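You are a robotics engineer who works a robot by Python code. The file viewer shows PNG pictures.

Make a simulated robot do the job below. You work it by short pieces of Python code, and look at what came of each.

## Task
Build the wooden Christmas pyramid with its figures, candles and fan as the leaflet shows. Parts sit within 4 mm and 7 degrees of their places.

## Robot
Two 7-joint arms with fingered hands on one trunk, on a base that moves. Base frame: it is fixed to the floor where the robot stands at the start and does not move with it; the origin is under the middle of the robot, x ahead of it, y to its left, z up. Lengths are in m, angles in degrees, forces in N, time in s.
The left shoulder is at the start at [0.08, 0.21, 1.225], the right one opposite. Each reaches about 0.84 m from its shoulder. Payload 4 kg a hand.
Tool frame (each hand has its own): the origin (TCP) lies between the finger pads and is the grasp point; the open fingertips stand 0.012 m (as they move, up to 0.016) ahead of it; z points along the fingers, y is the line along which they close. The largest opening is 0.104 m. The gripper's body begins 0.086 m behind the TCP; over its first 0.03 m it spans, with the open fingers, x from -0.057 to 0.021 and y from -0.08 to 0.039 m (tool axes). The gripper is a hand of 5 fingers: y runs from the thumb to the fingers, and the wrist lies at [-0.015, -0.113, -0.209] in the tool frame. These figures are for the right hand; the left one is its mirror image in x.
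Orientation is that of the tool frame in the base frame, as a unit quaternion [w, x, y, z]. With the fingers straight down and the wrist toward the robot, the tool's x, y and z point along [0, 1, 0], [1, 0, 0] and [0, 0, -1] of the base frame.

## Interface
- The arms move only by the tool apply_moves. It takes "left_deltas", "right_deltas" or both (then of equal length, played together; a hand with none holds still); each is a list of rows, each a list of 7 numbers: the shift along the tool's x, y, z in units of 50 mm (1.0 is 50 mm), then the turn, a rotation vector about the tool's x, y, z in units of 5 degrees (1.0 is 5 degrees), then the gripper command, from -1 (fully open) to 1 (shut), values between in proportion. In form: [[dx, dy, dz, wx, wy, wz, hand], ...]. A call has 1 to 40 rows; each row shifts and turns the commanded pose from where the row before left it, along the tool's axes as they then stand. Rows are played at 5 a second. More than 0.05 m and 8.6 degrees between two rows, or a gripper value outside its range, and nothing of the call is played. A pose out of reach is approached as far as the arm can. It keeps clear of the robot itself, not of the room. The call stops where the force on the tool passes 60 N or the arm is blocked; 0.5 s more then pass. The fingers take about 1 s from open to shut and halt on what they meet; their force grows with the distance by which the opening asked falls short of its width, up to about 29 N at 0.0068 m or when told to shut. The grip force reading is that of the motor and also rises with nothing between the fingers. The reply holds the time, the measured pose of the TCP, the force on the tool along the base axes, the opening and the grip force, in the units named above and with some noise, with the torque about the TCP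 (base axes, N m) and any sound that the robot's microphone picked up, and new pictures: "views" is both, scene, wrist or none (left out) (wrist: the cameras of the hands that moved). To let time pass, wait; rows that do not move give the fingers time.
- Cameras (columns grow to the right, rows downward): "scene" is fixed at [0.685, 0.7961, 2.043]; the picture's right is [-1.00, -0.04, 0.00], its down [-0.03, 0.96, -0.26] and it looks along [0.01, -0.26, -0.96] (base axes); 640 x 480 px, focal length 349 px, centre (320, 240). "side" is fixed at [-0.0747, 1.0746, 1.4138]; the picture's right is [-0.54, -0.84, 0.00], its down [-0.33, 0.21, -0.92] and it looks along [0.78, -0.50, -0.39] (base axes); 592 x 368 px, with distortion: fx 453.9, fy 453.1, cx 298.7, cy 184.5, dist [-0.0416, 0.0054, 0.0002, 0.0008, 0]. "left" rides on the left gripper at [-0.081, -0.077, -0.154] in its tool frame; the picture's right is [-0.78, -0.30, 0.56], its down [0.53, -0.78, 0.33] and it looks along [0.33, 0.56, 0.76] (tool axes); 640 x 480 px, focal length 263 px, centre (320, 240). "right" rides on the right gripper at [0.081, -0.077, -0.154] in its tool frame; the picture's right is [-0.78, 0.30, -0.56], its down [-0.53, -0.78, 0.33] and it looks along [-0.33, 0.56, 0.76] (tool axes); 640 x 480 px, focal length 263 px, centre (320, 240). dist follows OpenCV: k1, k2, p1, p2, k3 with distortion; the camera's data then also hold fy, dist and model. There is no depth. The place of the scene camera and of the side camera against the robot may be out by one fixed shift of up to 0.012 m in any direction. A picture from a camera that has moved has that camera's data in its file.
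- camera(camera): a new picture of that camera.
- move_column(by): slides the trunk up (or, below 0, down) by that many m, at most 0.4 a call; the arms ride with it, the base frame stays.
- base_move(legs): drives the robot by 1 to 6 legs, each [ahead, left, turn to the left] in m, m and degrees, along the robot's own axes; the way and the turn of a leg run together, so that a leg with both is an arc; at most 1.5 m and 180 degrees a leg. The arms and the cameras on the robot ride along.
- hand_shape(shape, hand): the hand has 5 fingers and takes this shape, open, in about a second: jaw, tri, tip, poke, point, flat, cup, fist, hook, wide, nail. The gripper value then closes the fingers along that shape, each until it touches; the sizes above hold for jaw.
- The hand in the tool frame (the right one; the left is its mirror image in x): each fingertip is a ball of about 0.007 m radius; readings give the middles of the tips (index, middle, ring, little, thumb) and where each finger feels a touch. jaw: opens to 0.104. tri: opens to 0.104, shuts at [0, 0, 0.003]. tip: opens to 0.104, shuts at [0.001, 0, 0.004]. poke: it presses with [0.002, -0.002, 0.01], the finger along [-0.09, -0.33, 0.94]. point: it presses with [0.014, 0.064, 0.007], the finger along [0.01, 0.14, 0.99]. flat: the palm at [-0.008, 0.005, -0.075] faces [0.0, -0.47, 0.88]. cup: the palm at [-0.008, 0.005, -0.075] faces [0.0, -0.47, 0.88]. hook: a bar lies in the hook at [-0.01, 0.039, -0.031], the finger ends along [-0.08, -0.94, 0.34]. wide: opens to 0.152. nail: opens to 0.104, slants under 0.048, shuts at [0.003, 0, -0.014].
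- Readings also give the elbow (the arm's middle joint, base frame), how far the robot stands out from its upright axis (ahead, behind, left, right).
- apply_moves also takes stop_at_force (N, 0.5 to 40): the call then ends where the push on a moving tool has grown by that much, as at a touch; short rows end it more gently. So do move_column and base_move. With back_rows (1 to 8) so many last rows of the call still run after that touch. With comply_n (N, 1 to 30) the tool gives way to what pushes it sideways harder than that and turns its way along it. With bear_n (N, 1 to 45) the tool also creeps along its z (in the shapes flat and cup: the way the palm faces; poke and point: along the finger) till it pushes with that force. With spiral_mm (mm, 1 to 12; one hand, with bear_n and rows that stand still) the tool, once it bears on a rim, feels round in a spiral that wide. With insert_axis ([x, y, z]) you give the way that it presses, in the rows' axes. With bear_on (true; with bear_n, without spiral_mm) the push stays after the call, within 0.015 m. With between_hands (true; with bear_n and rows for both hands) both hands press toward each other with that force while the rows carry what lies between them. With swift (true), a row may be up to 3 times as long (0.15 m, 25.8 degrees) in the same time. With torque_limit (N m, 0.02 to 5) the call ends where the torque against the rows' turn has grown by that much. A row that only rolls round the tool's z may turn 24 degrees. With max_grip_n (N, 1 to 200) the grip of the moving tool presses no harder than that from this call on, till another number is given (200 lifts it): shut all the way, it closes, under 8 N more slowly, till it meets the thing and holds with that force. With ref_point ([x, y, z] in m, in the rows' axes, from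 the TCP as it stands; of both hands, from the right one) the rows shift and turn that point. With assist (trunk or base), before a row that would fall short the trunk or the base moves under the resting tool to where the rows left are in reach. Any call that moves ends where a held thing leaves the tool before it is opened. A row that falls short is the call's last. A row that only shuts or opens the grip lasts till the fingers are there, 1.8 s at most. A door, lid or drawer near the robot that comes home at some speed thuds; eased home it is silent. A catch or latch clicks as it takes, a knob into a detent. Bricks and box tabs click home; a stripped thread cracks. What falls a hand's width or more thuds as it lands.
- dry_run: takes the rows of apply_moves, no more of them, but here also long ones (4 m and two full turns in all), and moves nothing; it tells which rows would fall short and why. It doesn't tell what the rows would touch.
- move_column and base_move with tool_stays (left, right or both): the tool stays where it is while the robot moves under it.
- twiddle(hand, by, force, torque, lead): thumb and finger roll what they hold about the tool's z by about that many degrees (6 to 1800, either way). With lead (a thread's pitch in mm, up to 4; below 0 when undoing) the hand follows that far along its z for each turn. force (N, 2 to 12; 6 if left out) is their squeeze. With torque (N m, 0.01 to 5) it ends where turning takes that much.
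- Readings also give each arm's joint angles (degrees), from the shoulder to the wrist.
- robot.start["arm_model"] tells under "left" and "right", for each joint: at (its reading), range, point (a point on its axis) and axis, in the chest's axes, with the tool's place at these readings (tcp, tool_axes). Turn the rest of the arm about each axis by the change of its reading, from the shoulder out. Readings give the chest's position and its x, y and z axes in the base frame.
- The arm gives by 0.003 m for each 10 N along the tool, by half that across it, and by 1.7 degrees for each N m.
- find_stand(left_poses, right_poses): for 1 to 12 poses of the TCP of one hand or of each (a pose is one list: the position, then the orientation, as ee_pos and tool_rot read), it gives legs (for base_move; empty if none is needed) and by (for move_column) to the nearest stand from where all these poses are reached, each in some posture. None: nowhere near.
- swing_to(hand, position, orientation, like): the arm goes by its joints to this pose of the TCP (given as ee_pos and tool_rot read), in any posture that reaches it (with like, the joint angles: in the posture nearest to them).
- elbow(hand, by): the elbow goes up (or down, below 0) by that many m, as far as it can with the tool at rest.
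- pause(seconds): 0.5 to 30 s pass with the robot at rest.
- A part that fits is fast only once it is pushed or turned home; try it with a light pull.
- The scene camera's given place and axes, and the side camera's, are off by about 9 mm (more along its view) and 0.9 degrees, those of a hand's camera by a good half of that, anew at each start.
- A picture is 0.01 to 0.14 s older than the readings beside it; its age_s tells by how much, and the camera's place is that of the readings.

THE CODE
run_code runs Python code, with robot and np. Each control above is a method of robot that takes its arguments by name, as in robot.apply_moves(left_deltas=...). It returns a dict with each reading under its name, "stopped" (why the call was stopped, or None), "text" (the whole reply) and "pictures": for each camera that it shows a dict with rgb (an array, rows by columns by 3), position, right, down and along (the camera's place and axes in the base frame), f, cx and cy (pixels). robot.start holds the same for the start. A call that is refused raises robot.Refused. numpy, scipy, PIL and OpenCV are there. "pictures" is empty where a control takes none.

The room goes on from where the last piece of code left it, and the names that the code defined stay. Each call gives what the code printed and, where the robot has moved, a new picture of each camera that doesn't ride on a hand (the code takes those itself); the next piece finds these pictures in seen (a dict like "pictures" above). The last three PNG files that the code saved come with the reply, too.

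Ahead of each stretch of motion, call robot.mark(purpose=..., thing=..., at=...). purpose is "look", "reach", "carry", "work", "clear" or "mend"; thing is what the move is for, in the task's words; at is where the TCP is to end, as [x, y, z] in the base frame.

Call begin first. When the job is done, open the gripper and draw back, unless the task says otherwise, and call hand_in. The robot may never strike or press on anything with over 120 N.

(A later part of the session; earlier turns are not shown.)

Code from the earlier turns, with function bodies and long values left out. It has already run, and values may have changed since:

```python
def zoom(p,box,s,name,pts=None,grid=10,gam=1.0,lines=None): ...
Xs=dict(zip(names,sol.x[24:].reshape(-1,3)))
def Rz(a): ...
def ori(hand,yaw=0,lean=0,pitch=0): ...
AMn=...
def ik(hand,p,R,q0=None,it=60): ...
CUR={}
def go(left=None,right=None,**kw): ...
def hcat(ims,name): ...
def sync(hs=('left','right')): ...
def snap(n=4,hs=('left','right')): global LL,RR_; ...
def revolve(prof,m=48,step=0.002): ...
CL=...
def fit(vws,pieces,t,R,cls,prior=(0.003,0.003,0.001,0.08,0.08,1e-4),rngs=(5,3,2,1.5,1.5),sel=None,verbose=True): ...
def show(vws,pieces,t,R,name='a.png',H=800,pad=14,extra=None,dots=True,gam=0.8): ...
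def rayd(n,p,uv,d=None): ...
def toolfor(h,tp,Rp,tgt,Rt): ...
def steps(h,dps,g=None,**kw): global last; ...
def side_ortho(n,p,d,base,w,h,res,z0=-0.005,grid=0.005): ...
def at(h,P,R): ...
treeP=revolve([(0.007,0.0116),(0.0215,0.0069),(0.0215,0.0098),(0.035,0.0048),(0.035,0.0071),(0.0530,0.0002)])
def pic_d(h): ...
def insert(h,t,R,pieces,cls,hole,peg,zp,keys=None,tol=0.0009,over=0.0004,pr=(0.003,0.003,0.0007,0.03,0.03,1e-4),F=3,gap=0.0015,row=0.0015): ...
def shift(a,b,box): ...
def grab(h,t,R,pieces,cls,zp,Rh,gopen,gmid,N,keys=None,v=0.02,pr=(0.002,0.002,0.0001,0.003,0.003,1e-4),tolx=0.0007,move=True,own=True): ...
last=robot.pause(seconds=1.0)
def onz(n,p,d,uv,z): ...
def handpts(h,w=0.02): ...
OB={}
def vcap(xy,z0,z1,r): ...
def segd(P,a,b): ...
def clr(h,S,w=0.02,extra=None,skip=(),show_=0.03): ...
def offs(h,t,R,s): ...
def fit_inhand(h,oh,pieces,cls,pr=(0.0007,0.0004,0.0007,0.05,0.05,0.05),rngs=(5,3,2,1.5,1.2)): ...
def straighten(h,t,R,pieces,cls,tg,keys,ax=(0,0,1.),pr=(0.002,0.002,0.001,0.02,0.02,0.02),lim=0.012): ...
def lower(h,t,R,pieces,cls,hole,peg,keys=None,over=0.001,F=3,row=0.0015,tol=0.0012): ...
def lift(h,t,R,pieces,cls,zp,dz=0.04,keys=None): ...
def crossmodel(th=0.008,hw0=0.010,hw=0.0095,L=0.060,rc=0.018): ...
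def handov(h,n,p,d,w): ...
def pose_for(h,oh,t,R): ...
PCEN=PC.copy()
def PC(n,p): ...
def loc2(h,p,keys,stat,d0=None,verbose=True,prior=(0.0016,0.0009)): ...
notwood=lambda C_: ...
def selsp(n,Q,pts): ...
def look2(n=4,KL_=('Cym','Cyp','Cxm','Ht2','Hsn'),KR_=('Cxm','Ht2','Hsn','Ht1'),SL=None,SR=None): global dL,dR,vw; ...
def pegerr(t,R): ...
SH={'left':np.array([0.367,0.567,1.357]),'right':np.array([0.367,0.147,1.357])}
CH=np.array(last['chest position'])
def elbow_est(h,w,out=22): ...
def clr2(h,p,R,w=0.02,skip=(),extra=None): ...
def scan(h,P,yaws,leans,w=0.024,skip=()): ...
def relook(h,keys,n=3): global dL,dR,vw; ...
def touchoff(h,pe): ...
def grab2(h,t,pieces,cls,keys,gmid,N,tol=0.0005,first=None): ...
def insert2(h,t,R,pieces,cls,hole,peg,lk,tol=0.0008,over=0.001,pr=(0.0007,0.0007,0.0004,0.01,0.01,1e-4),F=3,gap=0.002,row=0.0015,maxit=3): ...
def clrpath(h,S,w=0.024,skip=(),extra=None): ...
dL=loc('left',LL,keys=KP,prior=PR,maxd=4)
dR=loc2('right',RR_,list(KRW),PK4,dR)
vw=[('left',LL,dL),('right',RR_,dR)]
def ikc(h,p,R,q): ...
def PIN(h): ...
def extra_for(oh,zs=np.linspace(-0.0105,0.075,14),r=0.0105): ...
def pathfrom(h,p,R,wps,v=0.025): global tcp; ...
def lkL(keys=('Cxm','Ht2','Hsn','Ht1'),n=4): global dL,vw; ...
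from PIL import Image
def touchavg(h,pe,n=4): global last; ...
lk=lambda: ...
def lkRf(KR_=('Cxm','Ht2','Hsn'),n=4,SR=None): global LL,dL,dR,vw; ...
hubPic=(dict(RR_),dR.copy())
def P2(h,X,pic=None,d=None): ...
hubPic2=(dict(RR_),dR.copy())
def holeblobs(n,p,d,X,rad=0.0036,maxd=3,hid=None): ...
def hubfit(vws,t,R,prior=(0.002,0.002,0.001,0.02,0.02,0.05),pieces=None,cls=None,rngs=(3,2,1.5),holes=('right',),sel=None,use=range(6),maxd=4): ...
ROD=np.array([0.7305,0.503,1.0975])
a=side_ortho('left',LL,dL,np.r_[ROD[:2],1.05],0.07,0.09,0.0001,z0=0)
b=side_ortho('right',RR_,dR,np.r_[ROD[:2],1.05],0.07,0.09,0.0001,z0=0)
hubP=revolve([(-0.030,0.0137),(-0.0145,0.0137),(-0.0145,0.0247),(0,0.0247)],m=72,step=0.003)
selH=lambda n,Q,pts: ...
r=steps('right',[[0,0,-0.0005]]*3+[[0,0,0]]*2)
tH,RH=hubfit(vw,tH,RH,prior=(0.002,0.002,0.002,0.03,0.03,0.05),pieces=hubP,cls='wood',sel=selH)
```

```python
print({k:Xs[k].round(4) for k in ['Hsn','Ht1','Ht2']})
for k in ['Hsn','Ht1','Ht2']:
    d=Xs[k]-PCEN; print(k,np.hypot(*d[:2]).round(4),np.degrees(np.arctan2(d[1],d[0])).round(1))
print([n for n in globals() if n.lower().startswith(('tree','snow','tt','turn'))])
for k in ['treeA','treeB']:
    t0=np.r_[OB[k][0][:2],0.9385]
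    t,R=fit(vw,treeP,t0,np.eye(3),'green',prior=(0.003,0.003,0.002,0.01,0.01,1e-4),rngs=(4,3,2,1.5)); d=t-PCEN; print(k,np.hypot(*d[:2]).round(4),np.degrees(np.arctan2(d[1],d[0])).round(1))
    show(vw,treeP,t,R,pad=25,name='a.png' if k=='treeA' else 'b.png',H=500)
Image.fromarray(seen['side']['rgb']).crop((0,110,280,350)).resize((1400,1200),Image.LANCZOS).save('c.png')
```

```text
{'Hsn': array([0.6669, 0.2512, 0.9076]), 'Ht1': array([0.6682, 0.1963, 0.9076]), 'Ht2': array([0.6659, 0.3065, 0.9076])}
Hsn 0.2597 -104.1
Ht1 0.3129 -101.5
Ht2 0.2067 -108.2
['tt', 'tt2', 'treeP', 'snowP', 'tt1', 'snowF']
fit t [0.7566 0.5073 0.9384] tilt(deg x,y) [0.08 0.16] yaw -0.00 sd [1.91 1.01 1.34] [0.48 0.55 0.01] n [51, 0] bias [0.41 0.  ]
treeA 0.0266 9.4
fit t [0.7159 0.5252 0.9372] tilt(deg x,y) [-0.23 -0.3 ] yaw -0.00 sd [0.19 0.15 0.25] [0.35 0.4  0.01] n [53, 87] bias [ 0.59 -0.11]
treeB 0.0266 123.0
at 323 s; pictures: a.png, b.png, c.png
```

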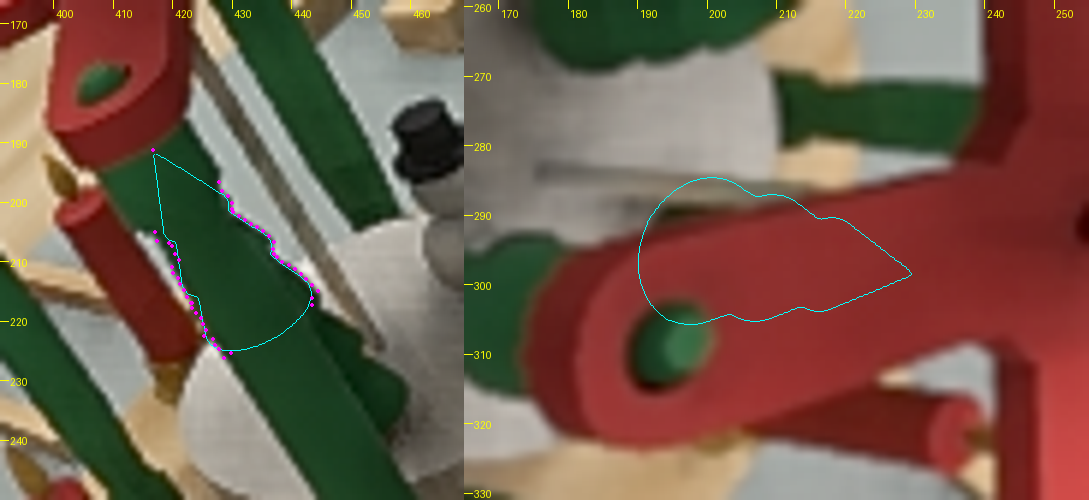

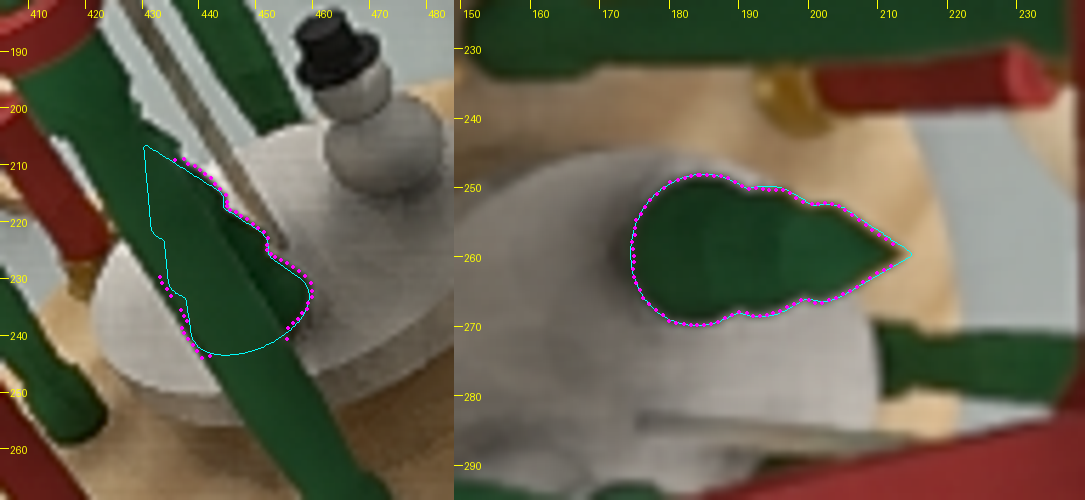

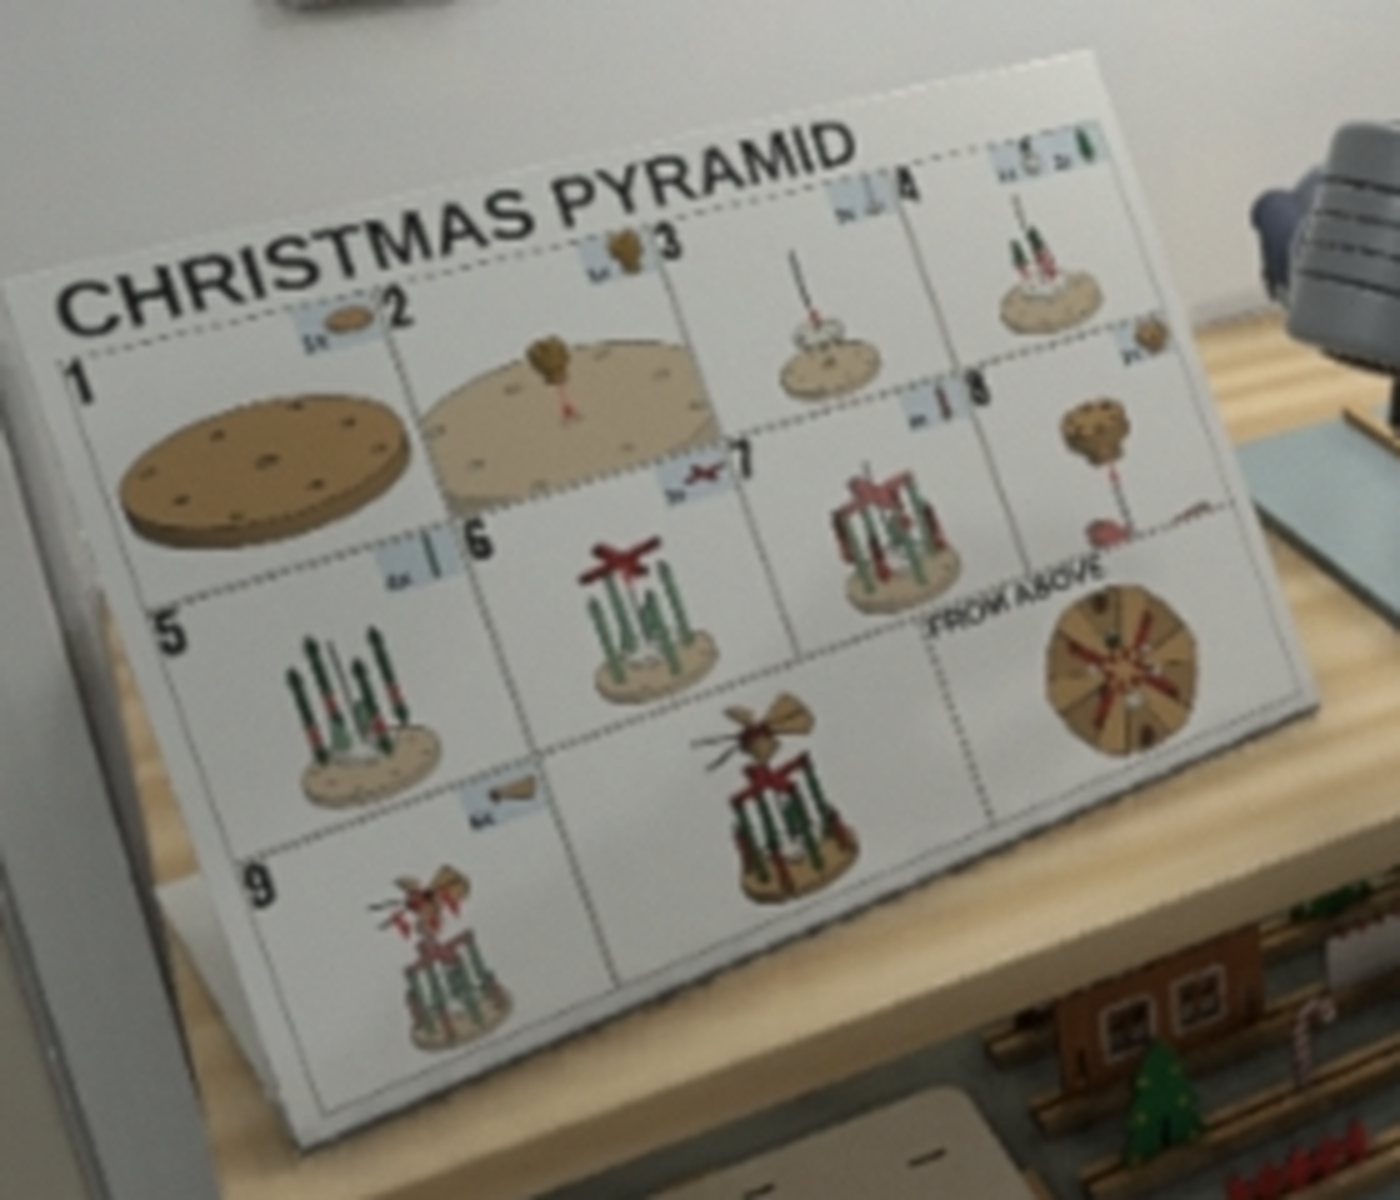

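```python
print({k:Xs[k].round(4) for k in Xs if k[0] in 'kb' and k!='bear'})
p,d=hubPic2; a=zoom(p,(130,265,240,355),8,None,gam=0.8,pts={'k6':P2('right',Xs['k6'],p,d)})
p,d=hubPic; b=zoom(p,(20,385,130,480),8,None,gam=0.8,pts={'k5':P2('right',Xs['k5'],p,d)}); hcat([a,b],'a.png')
a=zoom(p,(90,260,200,350),8,None,gam=0.8,pts={'k6':P2('right',Xs['k6'],p,d)})
b=zoom(RR_,(0,385,120,475),8,None,gam=0.8,pts={k:P2('right',Xs[k]) for k in ['k6','b6lo','b6hi']}); hcat([a,b],'b.png')
zoom(LL,(490,15,640,190),7,'c.png',gam=0.8,pts={k:P2('left',Xs[k]) for k in Xs if k[0] in 'kb' and k!='bear'})
```

```text
{'b1hi': array([0.7335, 0.0384, 0.9223]), 'b1lo': array([0.7336, 0.0773, 0.9033]), 'b2hi': array([0.7323, 0.0987, 0.9223]), 'b2lo': array([0.732 , 0.1375, 0.9033]), 'b3hi': array([0.7308, 0.1587, 0.9224]), 'b3lo': array([0.7312, 0.1972, 0.9034]), 'b4hi': array([0.7299, 0.2189, 0.9224]), 'b4lo': array([0.7296, 0.2568, 0.9035]), 'b5hi': array([0.7287, 0.2786, 0.9223]), 'b5lo': array([0.7287, 0.317 , 0.9033]), 'b6hi': array([0.7274, 0.3386, 0.9222]), 'b6lo': array([0.7271, 0.3768, 0.9034]), 'k1': array([0.8032, 0.0596, 0.92  ]), 'k2': array([0.8019, 0.1192, 0.92  ]), 'k3': array([0.8008, 0.1792, 0.9199]), 'k4': array([0.7996, 0.2393, 0.92  ]), 'k5': array([0.798 , 0.2992, 0.92  ]), 'k6': array([0.7971, 0.3594, 0.92  ])}
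at 323 s; pictures: a.png, b.png, c.png
```

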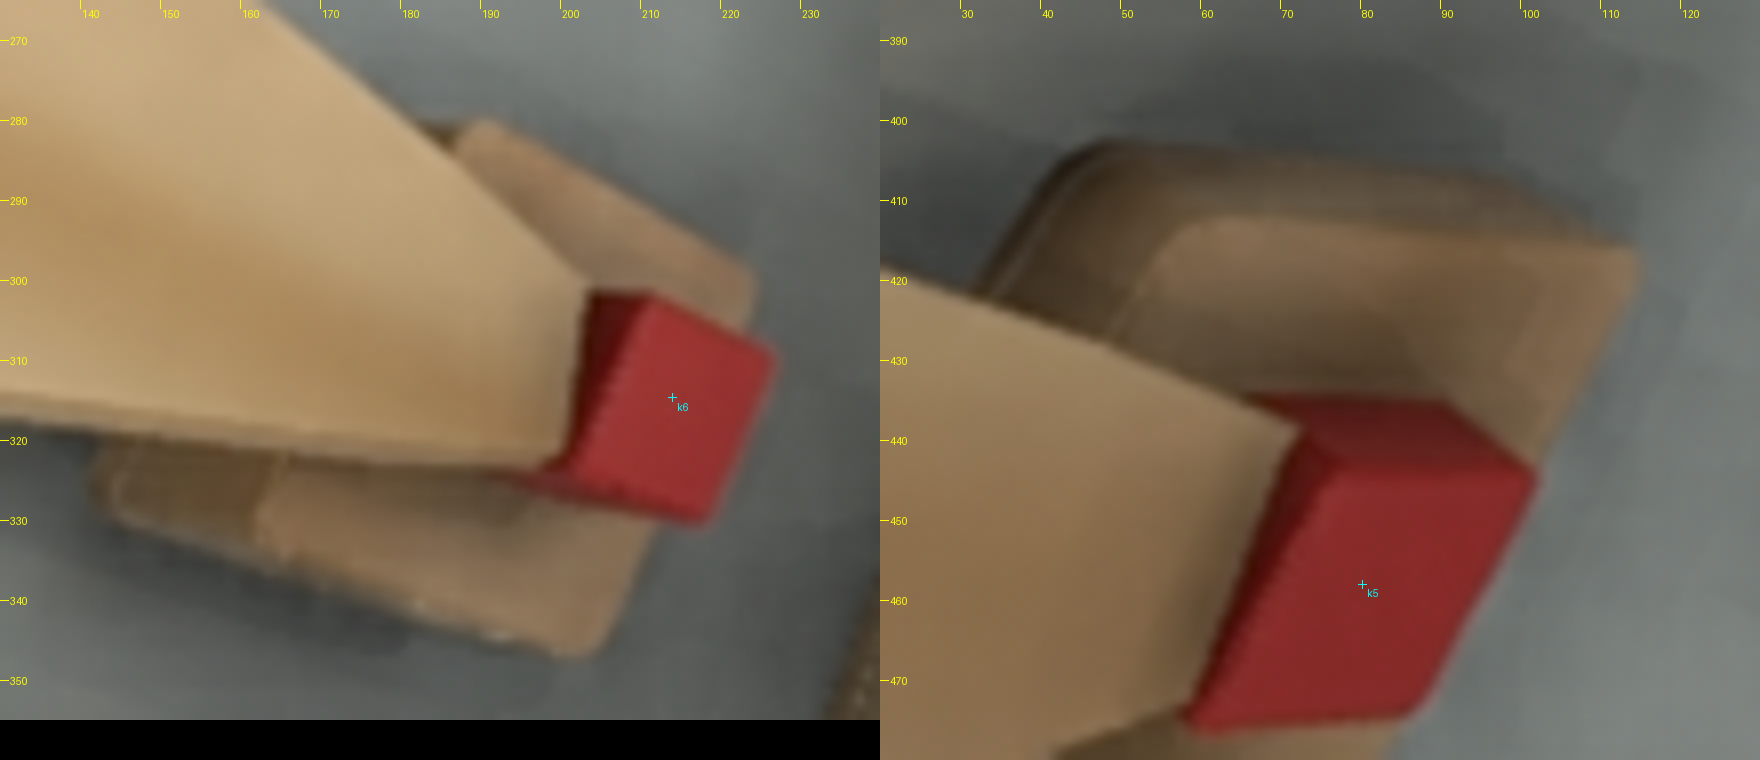

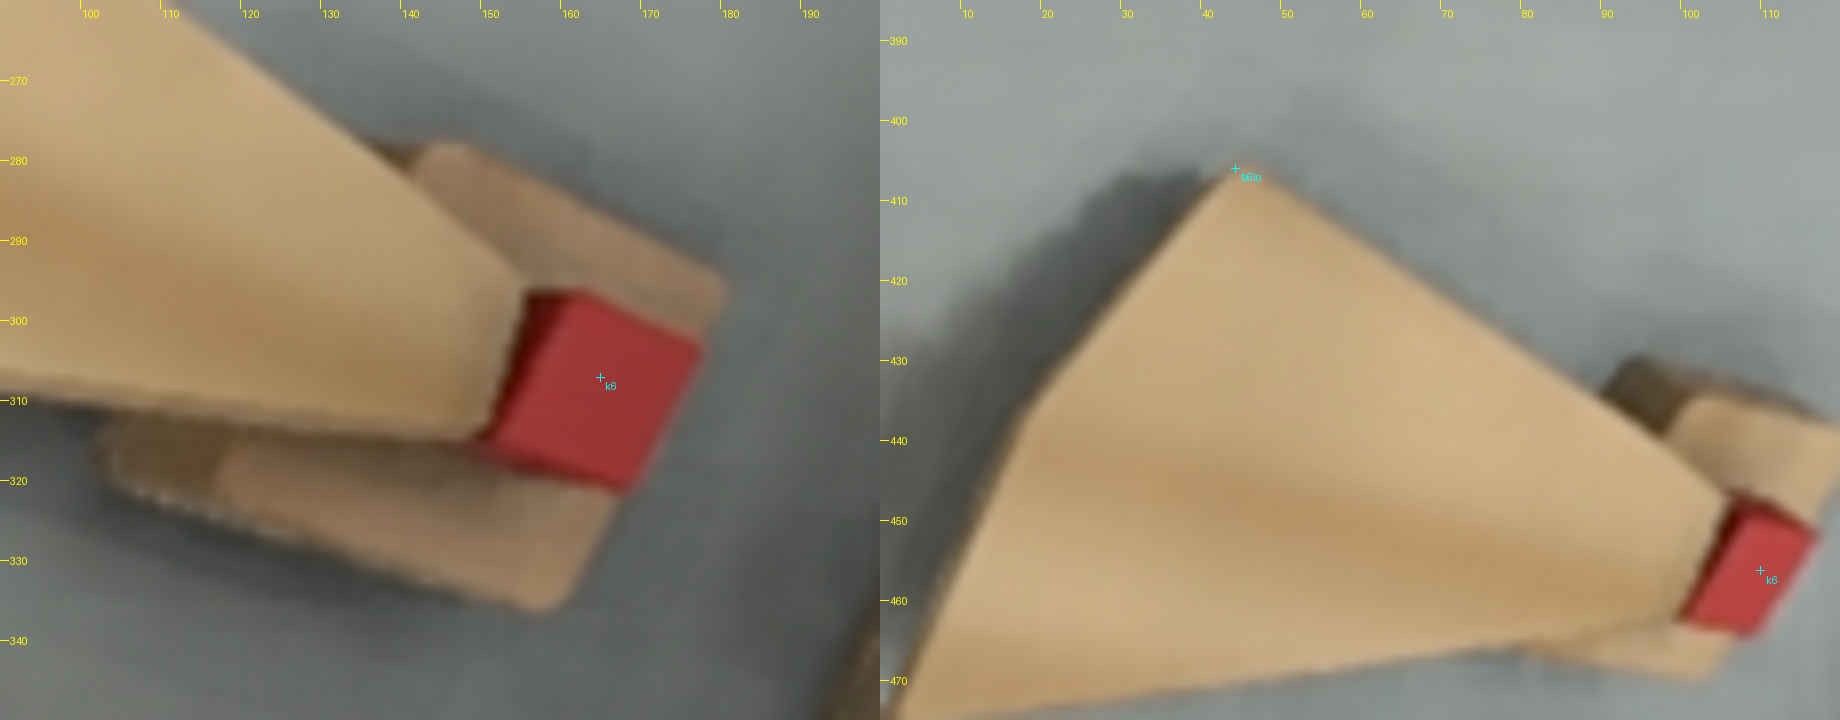

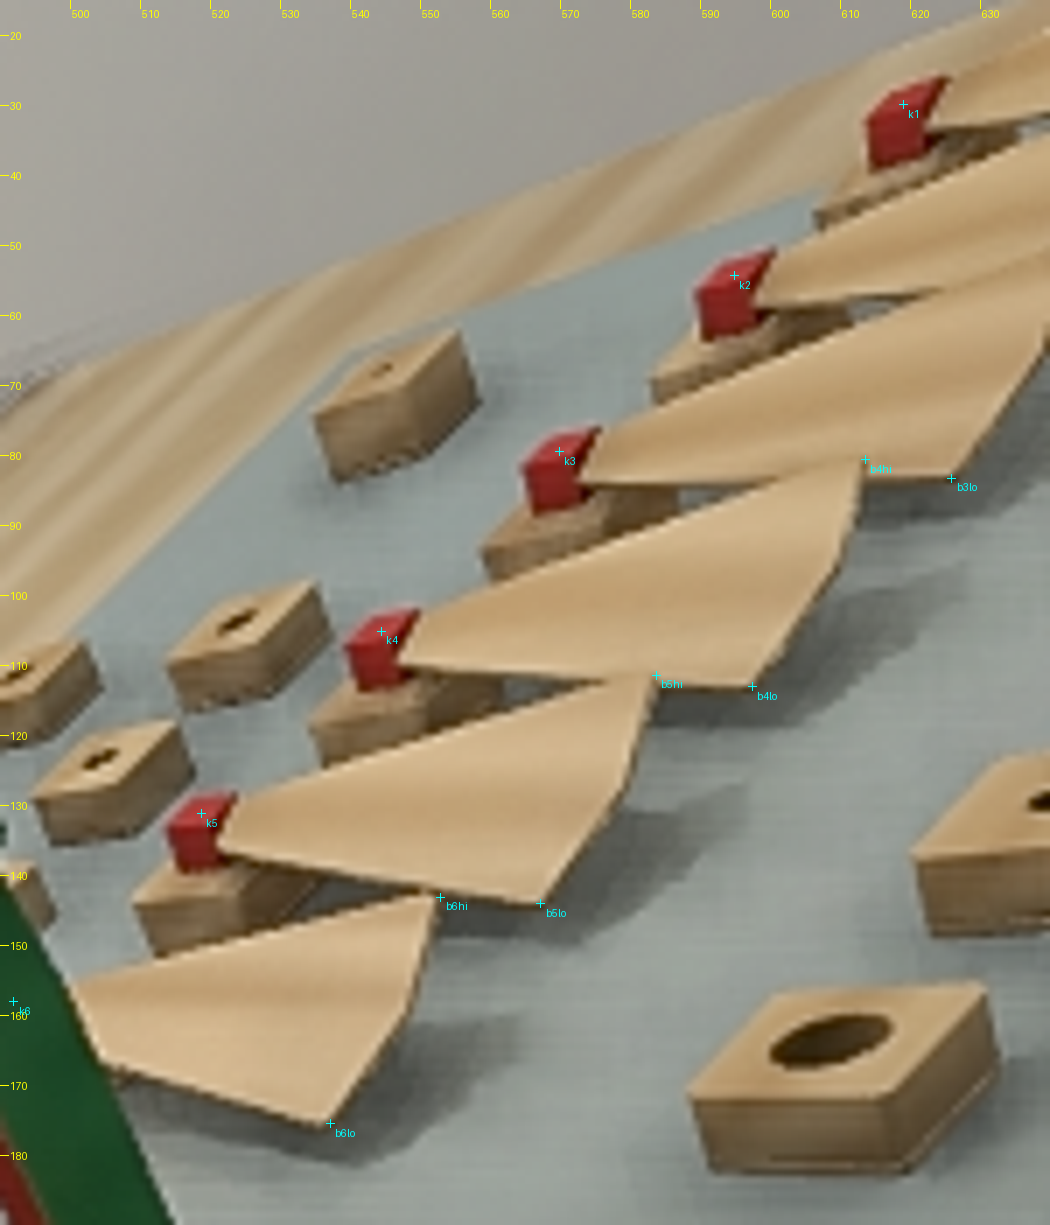

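```python
def tri(obs):
    A=np.zeros((3,3)); b=np.zeros(3); rs=[]
    for n,p,d,uv in obs:
        c,v=rayd(n,p,np.array(uv,float),d); v=v/np.linalg.norm(v); M=np.eye(3)-np.outer(v,v); w=1/np.linalg.norm(c-[0.79,0.36,0.92])**2; A+=w*M; b+=w*M@c; rs.append((c,M))
    X=np.linalg.solve(A,b); return X,[round(float(np.linalg.norm(M@(X-c))*1000),2) for c,M in rs]
V1=('right',*hubPic2); V2=('right',*hubPic); V3=('right',dict(RR_),dR.copy()); V4=('left',dict(LL),dL.copy())
C_={}
for k,u1,u2,u3 in [('A',(211.9,301.6),(163.4,296.3),(108.8,447.1)),('B',(227.3,309.1),(178.3,303.1),(117.5,451.6)),('C',(218.5,330.9),(168.4,321.9),(109,464.9)),('D',(201.5,324.8),(151.9,315.9),(100.4,462.5)),('rootLo',(203.6,301.2),(155.7,296.3),(106.4,447.1)),('rootHi',(200.8,321.5),(151.3,314.0),(100,461.8))]:
    X,e=tri([(*V1,u1),(*V2,u2),(*V3,u3)]); C_[k]=X; print(k,X.round(4),e)
print('len radial',np.linalg.norm(C_['A']-C_['B']),np.linalg.norm(C_['C']-C_['D']),'tang',np.linalg.norm(C_['A']-C_['D']),np.linalg.norm(C_['C']-C_['B']))
# tip middle corner in V3 (17.6,436.5) and V4 (548,160.5)
print('tip mid',tri([(*V3,(17.6,436.8)),(*V4,(548.3,160.7))])); print('tip lo',tri([(*V3,(45.5,405.2)),(*V4,(536.2,175.7)),(*V1,(49,174)),(*V2,(12,189))]))
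print('tip hi',Xs['b6hi'])
for uv in [(224,300),(204.5,347),(162,332),(190,279.5)]: print('block corner',onz('right',*hubPic2,np.array(uv,float),0.9076).round(4))
```

```text
A [0.795  0.3643 0.9171] [0.25, 0.18, 2.11]
B [0.8016 0.3638 0.9211] [0.11, 0.19, 1.01]
C [0.8016 0.354  0.9216] [0.15, 0.24, 1.15]
D [0.794  0.3538 0.9191] [0.14, 0.14, 1.03]
rootLo [0.7932 0.3634 0.9144] [0.22, 0.34, 0.86]
rootHi [0.7929 0.3546 0.9193] [0.25, 0.37, 0.95]
len radial 0.007722616298791136 0.007996652985667879 tang 0.010755472878357744 0.009816323051095198
tip mid (array([0.724 , 0.3571, 0.9102]), [0.26, 0.47])
tip lo (array([0.7285, 0.377 , 0.9026]), [0.8, 0.49, 0.25, 0.34])
tip hi [0.7274 0.3386 0.9222]
block corner [0.8092 0.3706 0.9076]
block corner [0.8104 0.3477 0.9076]
block corner [0.7871 0.3472 0.9076]
block corner [0.7867 0.3705 0.9076]
at 323 s; pictures: none, as the robot has not moved
```

```python
for z in (0.9186,0.9196,0.9206):
    print(z,[onz(*V1,np.array(u),z)[:2].round(4).tolist() for u in [(211.9,301.6),(227.3,309.1),(218.5,330.9),(201.5,324.8)]])
    print('      ',[onz(*V2,np.array(u),z)[:2].round(4).tolist() for u in [(163.4,296.3),(178.3,303.1),(168.4,321.9),(151.9,315.9)]])
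    print('      ',[onz(*V3,np.array(u),z)[:2].round(4).tolist() for u in [(108.8,447.1),(117.5,451.6),(109,464.9),(100.4,462.5)]])
def boxP(a,b,h,step=0.0005,z0=0):
    P=[]
    xs=np.linspace(-a/2,a/2,int(a/step)+1); ys=np.linspace(-b/2,b/2,int(b/step)+1); zs=np.linspace(z0,z0+h,int(h/step)+1)
    for y in (ys[0],ys[-1]):
        for z in (zs[0],zs[-1]): P+=[(x,y,z) for x in xs]
    for x in (xs[0],xs[-1]):
        for z in (zs[0],zs[-1]): P+=[(x,y,z) for y in ys]
        for y in (ys[0],ys[-1]): P+=[(x,y,z) for z in zs]
    return [np.array(P)]
ims=[]
for V,k in [(V1,'k6'),(V2,'k6'),(V2,'k5'),(V4,'k5'),(V4,'k4')]:
    t=np.r_[Xs[k][:2]+[0.0008,-0.0002],0.9076]; Rb=Rz(181.1)
    a,b,h=0.008,0.010,0.012
    E=[np.array([[x,y,z] for x,y in [(-a/2,-b/2),(a/2,-b/2),(a/2,b/2),(-a/2,b/2),(-a/2,-b/2)]]) for z in (0,h)]+[np.array([[x,y,0],[x,y,h]]) for x in (-a/2,a/2) for y in (-b/2,b/2)]
    L=[P2(V[0],t+e@Rb.T,V[1],V[2]) for e in E]; c=np.vstack(L).mean(0).astype(int); w=int(np.ptp(np.vstack(L),axis=0).max()/2+6)
    ims.append(zoom(V[1],(c[0]-w,c[1]-w,c[0]+w,c[1]+w),370/(2*w),None,gam=0.7,lines=L))
hcat(ims,'a.png')
```

```text
0.9186 [[0.7941, 0.364], [0.8039, 0.3646], [0.8044, 0.3546], [0.7945, 0.354]]
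       [[0.7942, 0.3638], [0.8034, 0.3641], [0.8037, 0.3541], [0.7943, 0.3537]]
       [[0.7912, 0.3649], [0.8023, 0.3634], [0.8025, 0.3535], [0.7931, 0.354]]
0.9196 [[0.7933, 0.3638], [0.803, 0.3643], [0.8035, 0.3545], [0.7937, 0.3538]]
       [[0.7936, 0.3636], [0.8027, 0.3639], [0.803, 0.354], [0.7937, 0.3536]]
       [[0.7905, 0.3651], [0.8015, 0.3636], [0.8017, 0.3537], [0.7923, 0.3541]]
0.9206 [[0.7926, 0.3635], [0.8021, 0.364], [0.8026, 0.3543], [0.7929, 0.3536]]
       [[0.793, 0.3634], [0.8021, 0.3637], [0.8024, 0.3539], [0.7931, 0.3535]]
       [[0.7897, 0.3652], [0.8007, 0.3637], [0.8009, 0.3539], [0.7915, 0.3543]]
at 323 s; pictures: a.png
```

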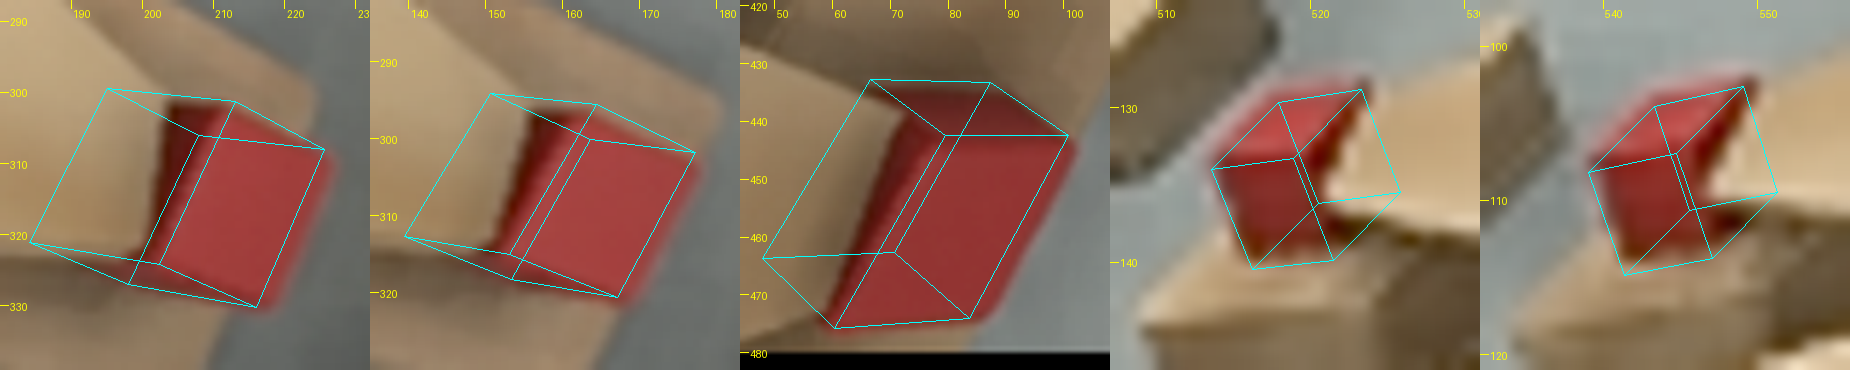

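```python
print(AMn['right']['rng'])
HT=np.array([0.7305,0.503,1.1123])
PL,RL_=handpts('left',0.024); pl,Rl=CUR['left']; QL=pl+PL@Rl.T
wl_=pl+Rl@[0.015,-0.113,-0.209]; el_=np.array(last['left_elbow']); QL=np.vstack([QL,wl_+np.linspace(0,1,20)[:,None]*(el_-wl_)]); RL_=np.r_[RL_,[0.05]*20]
def hh(p,R,w=0.012):
    Pp,Rr=handpts('right',w); Q=p+Pp@R.T; wr=p+R@[-0.015,-0.113,-0.209]; e=elbow_est('right',wr); Q=np.vstack([Q,wr+np.linspace(0,1,20)[:,None]*(e-wr)]); Rr=np.r_[Rr,[0.05]*20]
    return (np.linalg.norm(Q[:,None]-QL[None],axis=2)-Rr[:,None]-RL_[None]).min()
def ikseq(P,yaw0,yaw1,lean,q0):
    q=np.array(q0,float)
    for y in np.linspace(yaw0,yaw1,max(2,int(abs(yaw1-yaw0)/20)+1)):
        R=ori('right',y,lean,-1.2); p=at('right',P,R); q,e,m,_=ik('right',p-CH,R,q,it=40)
    return q,e,m,p,R
q0=np.array(last['right_joint angles'])
for name,off in [('A',90),('B',-90)]:
  for bd in [31,91,151,211,271,331,-29]:
    yaw=bd-off
    if name=='B' and yaw>250: yaw-=360
    P=HT+[0.02*np.cos(np.radians(bd)),0.02*np.sin(np.radians(bd)),0.012]; row=[]
    for ln in (-30,-15,0,15,30):
        q,e,m,p,R=ikseq(P,95,yaw,ln,q0); row.append('%3d: m%3d%s q6 %4d q7 %4d hh%4d'%(ln,m,'!' if e>0.002 else ' ',q[5],q[6],hh(p,R)*1000))
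    print(name,'%4d'%bd,'yaw %4d'%yaw,' | '.join(row))
for k in ['k6','k3','k1']:
  for yaw in (91,-89):
    row=[]
    for ln in (-30,-15,0,15,30):
        q,e,m,p,R=ikseq(Xs[k],95,yaw,ln,q0); row.append('%3d: m%3d%s q6 %4d q7 %4d c%4d'%(ln,m,'!' if e>0.002 else ' ',q[5],q[6],clr2('right',p,R)[0]*1000))
    print(k,'yaw %4d'%yaw,' | '.join(row))
```

```text
[[-107.  107.]
 [ -66.  124.]
 [-147.  147.]
 [   2.  147.]
 [-164.  164.]
 [-115.  115.]
 [-172.  172.]]
A   31 yaw  -59 -30: m  0! q6 -115 q7  116 hh 100 | -15: m  0! q6 -112 q7  107 hh  99 |   0: m  8  q6 -106 q7   93 hh  98 |  15: m  7  q6 -107 q7   98 hh  97 |  30: m 14  q6 -100 q7  106 hh  96
A   91 yaw    1 -30: m 17  q6  -97 q7   30 hh  30 | -15: m 15  q6  -99 q7   33 hh  68 |   0: m 11  q6 -103 q7   51 hh 105 |  15: m 18  q6  -96 q7   66 hh 118 |  30: m 30  q6  -84 q7   66 hh 118
A  151 yaw   61 -30: m 27  q6  -87 q7  -19 hh  73 | -15: m 23  q6  -91 q7  -13 hh  93 |   0: m 23  q6  -91 q7   -5 hh 107 |  15: m 25  q6  -89 q7   -2 hh 115 |  30: m 25  q6  -89 q7   -4 hh 116
A  211 yaw  121 -30: m 24  q6  -90 q7  -77 hh 121 | -15: m 21  q6  -93 q7  -66 hh 119 |   0: m 19  q6  -95 q7  -61 hh 117 |  15: m 12  q6 -102 q7  -62 hh 114 |  30: m  0! q6 -109 q7  -74 hh 112
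A  271 yaw  181 -30: m 11  q6 -103 q7 -138 hh 156 | -15: m  5  q6 -109 q7 -133 hh 137 |   0: m  0! q6 -115 q7 -140 hh 120 |  15: m  0! q6 -115 q7 -149 hh 102 |  30: m  0! q6 -115 q7 -140 hh  78
A  331 yaw  241 -30: m  0! q6 -115 q7 -172 hh 151 | -15: m  0! q6 -115 q7 -172 hh 149 |   0: m  0! q6 -115 q7 -172 hh 139 |  15: m  0! q6 -115 q7 -172 hh 107 |  30: m  0! q6 -114 q7 -172 hh  74
A  -29 yaw -119 -30: m  0! q6 -115 q7  172 hh 151 | -15: m  0! q6 -115 q7  172 hh 149 |   0: m  0! q6 -115 q7  172 hh 139 |  15: m  0! q6 -115 q7  172 hh 107 |  30: m  0! q6 -115 q7  172 hh  74
B   31 yaw  121 -30: m 27  q6  -87 q7  -80 hh 111 | -15: m 22  q6  -92 q7  -72 hh 111 |   0: m 17  q6  -97 q7  -69 hh 112 |  15: m 11  q6 -103 q7  -75 hh 112 |  30: m  0! q6  -98 q7  -84 hh 112
B   91 yaw  181 -30: m 11  q6 -103 q7 -140 hh 119 | -15: m  4  q6 -110 q7 -139 hh 102 |   0: m  0! q6 -114 q7 -150 hh  85 |  15: m  0! q6 -112 q7 -147 hh  69 |  30: m  0! q6 -110 q7 -134 hh  49
B  151 yaw  241 -30: m  0! q6 -115 q7 -172 hh 118 | -15: m  0! q6 -115 q7 -172 hh 116 |   0: m  0! q6 -115 q7 -172 hh 109 |  15: m  0! q6 -115 q7 -172 hh  85 |  30: m  0! q6 -115 q7 -172 hh  56
B  211 yaw  -59 -30: m  0! q6 -115 q7  107 hh  95 | -15: m  4  q6 -110 q7   88 hh  97 |   0: m  9  q6 -105 q7   86 hh 100 |  15: m  0  q6 -115 q7  153 hh 103 |  30: m  9  q6 -105 q7  104 hh 106
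B  271 yaw    1 -30: m 17  q6  -97 q7   22 hh  38 | -15: m 13  q6 -101 q7   27 hh  83 |   0: m  7  q6 -107 q7   58 hh 127 |  15: m 18  q6  -96 q7   74 hh 155 |  30: m 30  q6  -84 q7   69 hh 156
B  331 yaw   61 -30: m 29  q6  -85 q7  -23 hh 105 | -15: m 24  q6  -90 q7  -17 hh 126 |   0: m 24  q6  -90 q7  -10 hh 142 |  15: m 25  q6  -89 q7   -8 hh 148 |  30: m 23  q6  -91 q7  -10 hh 149
B  -29 yaw   61 -30: m 29  q6  -85 q7  -23 hh 105 | -15: m 24  q6  -90 q7  -17 hh 126 |   0: m 24  q6  -90 q7  -10 hh 142 |  15: m 25  q6  -89 q7   -8 hh 148 |  30: m 23  q6  -91 q7  -10 hh 149
k6 yaw   91 -30: m 52  q6  -62 q7  -94 c   9 | -15: m 40  q6  -74 q7  -85 c  24 |   0: m 31  q6  -83 q7  -79 c  39 |  15: m 26  q6  -88 q7  -78 c  46 |  30: m  0! q6  -81 q7  -85 c  53
k6 yaw  -89 -30: m  0! q6  -99 q7  127 c  42 | -15: m  0! q6  -97 q7  129 c  23 |   0: m 19  q6  -95 q7  122 c   4 |  15: m 22  q6  -92 q7  127 c -12 |  30: m 26  q6  -88 q7  140 c -22
k3 yaw   91 -30: m 33  q6  -81 q7 -117 c 187 | -15: m 25  q6  -89 q7 -104 c 190 |   0: m 20  q6  -94 q7  -94 c 195 |  15: m 15  q6  -99 q7  -92 c 201 |  30: m  0! q6  -90 q7  -97 c 207
k3 yaw  -89 -30: m  0! q6 -101 q7  100 c 155 | -15: m 18  q6  -96 q7   89 c 138 |   0: m 17  q6  -97 q7   97 c 130 |  15: m 19  q6  -95 q7  112 c 129 |  30: m 28  q6  -86 q7  126 c 116
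k1 yaw   91 -30: m 26  q6  -88 q7 -128 c 307 | -15: m 21  q6  -93 q7 -115 c 308 |   0: m 16  q6  -98 q7 -109 c 312 |  15: m  1  q6  -96 q7 -111 c 316 |  30: m  0! q6  -91 q7 -107 c 321
k1 yaw  -89 -30: m 15  q6  -98 q7   80 c 255 | -15: m 19  q6  -95 q7   78 c 246 |   0: m 20  q6  -94 q7   88 c 241 |  15: m 29  q6  -85 q7   98 c 234 |  30: m 42  q6  -72 q7  111 c 228
at 323 s; pictures: none, as the robot has not moved
```

```python
CH0=CH.copy()
for dz in (0.05,0.095):
  CH=CH0+[0,0,dz]; print('dz',dz)
  for name,off,bds in [('A',90,[31,91,151,211,271]),('B',-90,[31,271,331])]:
    for bd in bds:
      yaw=bd-off
      if yaw>250: yaw-=360
      P=HT+[0.02*np.cos(np.radians(bd)),0.02*np.sin(np.radians(bd)),0.012]; row=[]
      for ln in (-30,-20,-10,0,15):
        q,e,m,p,R=ikseq(P,95,yaw,ln,q0); row.append('%3d: m%3d%s q4 %3d q6 %4d q7 %4d'%(ln,m,'!' if e>0.002 else ' ',q[3],q[5],q[6]))
      print(name,'%4d'%bd,'yaw %4d'%yaw,' | '.join(row))
  for k,yaw in [('k6',91),('k2',91),('k1',91),('k1',-89),('k2',-89)]:
    row=[]
    for ln in (-30,-20,-10,0,15):
        q,e,m,p,R=ikseq(Xs[k],95,yaw,ln,q0); row.append('%3d: m%3d%s q4 %3d q6 %4d q7 %4d'%(ln,m,'!' if e>0.002 else ' ',q[3],q[5],q[6]))
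    print(k,'    yaw %4d'%yaw,' | '.join(row))
CH=CH0.copy(); print(SH)
```

```text
dz 0.05
A   31 yaw  -59 -30: m  0! q4   2 q6 -109 q7  115 | -20: m  0! q4   2 q6 -108 q7  113 | -10: m  6  q4   8 q6 -106 q7  103 |   0: m 12  q4  33 q6 -102 q7   97 |  15: m 14  q4  54 q6 -100 q7  101
A   91 yaw    1 -30: m 18  q4  45 q6  -96 q7   36 | -20: m 19  q4  57 q6  -95 q7   37 | -10: m 19  q4  67 q6  -95 q7   40 |   0: m 20  q4  76 q6  -94 q7   47 |  15: m 26  q4  87 q6  -88 q7   57
A  151 yaw   61 -30: m 35  q4  92 q6  -79 q7  -17 | -20: m 32  q4  91 q6  -82 q7  -16 | -10: m 30  q4  90 q6  -84 q7  -14 |   0: m 29  q4  87 q6  -85 q7  -12 |  15: m 29  q4  80 q6  -85 q7  -10
A  211 yaw  121 -30: m 27  q4  89 q6  -87 q7  -85 | -20: m 23  q4  81 q6  -91 q7  -77 | -10: m 21  q4  71 q6  -93 q7  -71 |   0: m 19  q4  60 q6  -95 q7  -67 |  15: m 13  q4  38 q6 -101 q7  -67
A  271 yaw  181 -30: m 13  q4  38 q6 -101 q7 -143 | -20: m 10  q4  30 q6 -104 q7 -139 | -10: m  5  q4  19 q6 -109 q7 -137 |   0: m  0! q4   2 q6 -113 q7 -145 |  15: m  0! q4   2 q6 -113 q7 -149
B   31 yaw  121 -30: m 31  q4  79 q6  -83 q7  -87 | -20: m 26  q4  70 q6  -88 q7  -81 | -10: m 22  q4  59 q6  -92 q7  -76 |   0: m 19  q4  45 q6  -95 q7  -75 |  15: m  8  q4  10 q6  -98 q7  -81
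B  271 yaw    1 -30: m 18  q4  58 q6  -96 q7   29 | -20: m 18  q4  68 q6  -96 q7   31 | -10: m 17  q4  77 q6  -97 q7   36 |   0: m 17  q4  85 q6  -97 q7   45 |  15: m 25  q4  94 q6  -89 q7   57
B  331 yaw   61 -30: m 37  q4  90 q6  -77 q7  -22 | -20: m 33  q4  89 q6  -81 q7  -21 | -10: m 31  q4  86 q6  -83 q7  -19 |   0: m 30  q4  83 q6  -84 q7  -17 |  15: m 29  q4  75 q6  -85 q7  -15
k6     yaw   91 -30: m 60  q4  71 q6  -54 q7 -100 | -20: m 51  q4  65 q6  -63 q7  -94 | -10: m 43  q4  57 q6  -71 q7  -89 |   0: m 38  q4  45 q6  -76 q7  -86 |  15: m 13  q4  15 q6  -79 q7  -87
k2     yaw   91 -30: m 34  q4  66 q6  -80 q7 -130 | -20: m 30  q4  60 q6  -84 q7 -121 | -10: m 26  q4  51 q6  -88 q7 -114 |   0: m 23  q4  39 q6  -91 q7 -109 |  15: m  0! q4   2 q6  -86 q7 -110
k1     yaw   91 -30: m 31  q4  58 q6  -83 q7 -136 | -20: m 27  q4  52 q6  -87 q7 -127 | -10: m 24  q4  43 q6  -90 q7 -121 |   0: m 22  q4  28 q6  -92 q7 -118 |  15: m  0! q4   2 q6  -84 q7 -117
k1     yaw  -89 -30: m  0! q4   2 q6  -89 q7   95 | -20: m 24  q4  27 q6  -90 q7   86 | -10: m 26  q4  44 q6  -88 q7   87 |   0: m 29  q4  57 q6  -85 q7   92 |  15: m 38  q4  69 q6  -76 q7  102
k2     yaw  -89 -30: m  0! q4   2 q6  -91 q7  101 | -20: m 21  q4  23 q6  -92 q7   92 | -10: m 24  q4  42 q6  -90 q7   92 |   0: m 25  q4  54 q6  -89 q7   98 |  15: m 32  q4  67 q6  -82 q7  109
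dz 0.095
A   31 yaw  -59 -30: m  0! q4   2 q6 -104 q7  114 | -20: m  0! q4   2 q6 -101 q7  114 | -10: m  0! q4   2 q6 -101 q7  111 |   0: m 14  q4  29 q6 -100 q7  102 |  15: m 17  q4  50 q6  -97 q7  107
A   91 yaw    1 -30: m 21  q4  40 q6  -93 q7   43 | -20: m 22  q4  53 q6  -92 q7   43 | -10: m 24  q4  64 q6  -90 q7   45 |   0: m 26  q4  73 q6  -88 q7   49 |  15: m 35  q4  84 q6  -79 q7   55
A  151 yaw   61 -30: m 42  q4  88 q6  -72 q7  -14 | -20: m 40  q4  88 q6  -74 q7  -16 | -10: m 37  q4  87 q6  -77 q7  -16 |   0: m 35  q4  84 q6  -79 q7  -16 |  15: m 34  q4  77 q6  -80 q7  -16
A  211 yaw  121 -30: m 32  q4  86 q6  -82 q7  -91 | -20: m 26  q4  78 q6  -88 q7  -84 | -10: m 23  q4  68 q6  -91 q7  -78 |   0: m 20  q4  57 q6  -94 q7  -74 |  15: m 15  q4  33 q6  -99 q7  -74
A  271 yaw  181 -30: m 14  q4  33 q6 -100 q7 -148 | -20: m 12  q4  25 q6 -102 q7 -144 | -10: m  8  q4  11 q6 -106 q7 -143 |   0: m  0! q4   2 q6 -108 q7 -150 |  15: m  0! q4   2 q6 -106 q7 -147
B   31 yaw  121 -30: m 35  q4  75 q6  -79 q7  -93 | -20: m 29  q4  67 q6  -85 q7  -87 | -10: m 25  q4  56 q6  -89 q7  -82 |   0: m 22  q4  41 q6  -92 q7  -81 |  15: m  0! q4   2 q6  -91 q7  -89
B  271 yaw    1 -30: m 20  q4  54 q6  -94 q7   36 | -20: m 21  q4  65 q6  -93 q7   37 | -10: m 22  q4  74 q6  -92 q7   41 |   0: m 25  q4  82 q6  -89 q7   46 |  15: m 33  q4  91 q6  -81 q7   53
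B  331 yaw   61 -30: m 45  q4  87 q6  -69 q7  -21 | -20: m 41  q4  86 q6  -73 q7  -22 | -10: m 38  q4  84 q6  -76 q7  -22 |   0: m 36  q4  80 q6  -78 q7  -21 |  15: m 33  q4  72 q6  -81 q7  -21
k6     yaw   91 -30: m 59  q4  61 q6  -47 q7 -107 | -20: m 54  q4  56 q6  -56 q7 -100 | -10: m 45  q4  47 q6  -64 q7  -96 |   0: m 31  q4  33 q6  -69 q7  -93 |  15: m  0! q4   2 q6  -64 q7  -98
k2     yaw   91 -30: m 34  q4  56 q6  -74 q7 -137 | -20: m 36  q4  50 q6  -78 q7 -128 | -10: m 32  q4  41 q6  -82 q7 -121 |   0: m 23  q4  25 q6  -84 q7 -117 |  15: m  0! q4   2 q6  -76 q7 -115
k1     yaw   91 -30: m 28  q4  48 q6  -77 q7 -143 | -20: m 33  q4  42 q6  -81 q7 -134 | -10: m 29  q4  31 q6  -83 q7 -129 |   0: m  7  q4   9 q6  -82 q7 -126 |  15: m  0! q4   2 q6  -77 q7 -119
k1     yaw  -89 -30: m  0! q4   2 q6  -82 q7  101 | -20: m  3  q4   5 q6  -82 q7   98 | -10: m 31  q4  33 q6  -81 q7   93 |   0: m 38  q4  47 q6  -76 q7   96 |  15: m 47  q4  60 q6  -67 q7  106
k2     yaw  -89 -30: m  0! q4   2 q6  -85 q7  107 | -20: m  0! q4   2 q6  -83 q7  106 | -10: m 27  q4  29 q6  -84 q7   99 |   0: m 33  q4  44 q6  -81 q7  103 |  15: m 41  q4  58 q6  -73 q7  113
{'left': array([0.367, 0.567, 1.357]), 'right': array([0.367, 0.147, 1.357])}
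at 323 s; pictures: none, as the robot has not moved
```

```python
L_before=LL['rgb'].copy(); sync()
pT,RT=toolfor('right',tH,RH,tH+[0,0,0.0005],Rz(-3.7)@RH); print(pT,CUR['right'][0])
robot.mark(purpose='work',thing='hub',at=pT.round(4).tolist())
go(right=[(pT,RT,1.0)],w=2.0); sync()
lkRf(('Hp4',),5)
tH,RH=hubfit(vw,tH,Rz(-3.7)@RH,prior=(0.002,0.002,0.002,0.03,0.03,0.05),pieces=hubP,cls='wood',sel=selH)
t,R=fit(vw,treeP,np.array([0.7159,0.5252,0.9372]),np.eye(3),'green',prior=(0.003,0.003,0.002,0.01,0.01,1e-4),rngs=(4,3,2,1.5)); d=t-PCEN; print(np.hypot(*d[:2]).round(4),np.degrees(np.arctan2(d[1],d[0])).round(1))
D_=np.clip(128+2*(LL['rgb'].astype(float)-L_before),0,255).astype(np.uint8)
hcat([zoom(LL,(410,170,510,260),8,None),zoom(D_,(410,170,510,260),8,None)],'a.png')
```

```text
[0.727  0.5045 1.1098] [0.7269 0.5042 1.1093]
right t 323.8 p [0.7272 0.5043 1.1096] F [-0.4, -0.5, 2.5] T [0.0, -0.04, -0.01] w 0.0447 gf 8.4 q [-40  31  -1  98  12 -82 -57]
  > right_touch: [[-0.0009, 0.0236, 0.0038], -, -, -, [-0.0008, -0.0243, 0.0029]]
  > right joints allow a turn about the tool's z of: [220.0, -170.0]
right loc ['Hp4', 'Pmp', 'Pmm', 'Ppm'] rms 1.1 sd tcp shift mm [-0.58 -0.65 -0.19] rot [-0.01 -0.02  0.06]
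hub t [0.7312 0.5036 1.1124] tilt [-1.23 -0.06] yaw 30.33 sd [0.12 0.07 0.07] [0.23 0.23 0.23] n [128, 23] holes [(6, np.float64(0.34))] bias [-0.03 -0.21]
fit t [0.7162 0.5255 0.9372] tilt(deg x,y) [-0.03 -0.16] yaw -0.00 sd [0.19 0.15 0.24] [0.34 0.41 0.01] n [56, 86] bias [ 0.5  -0.07]
0.0266 122.1
at 324 s; pictures: scene, side, a.png
```

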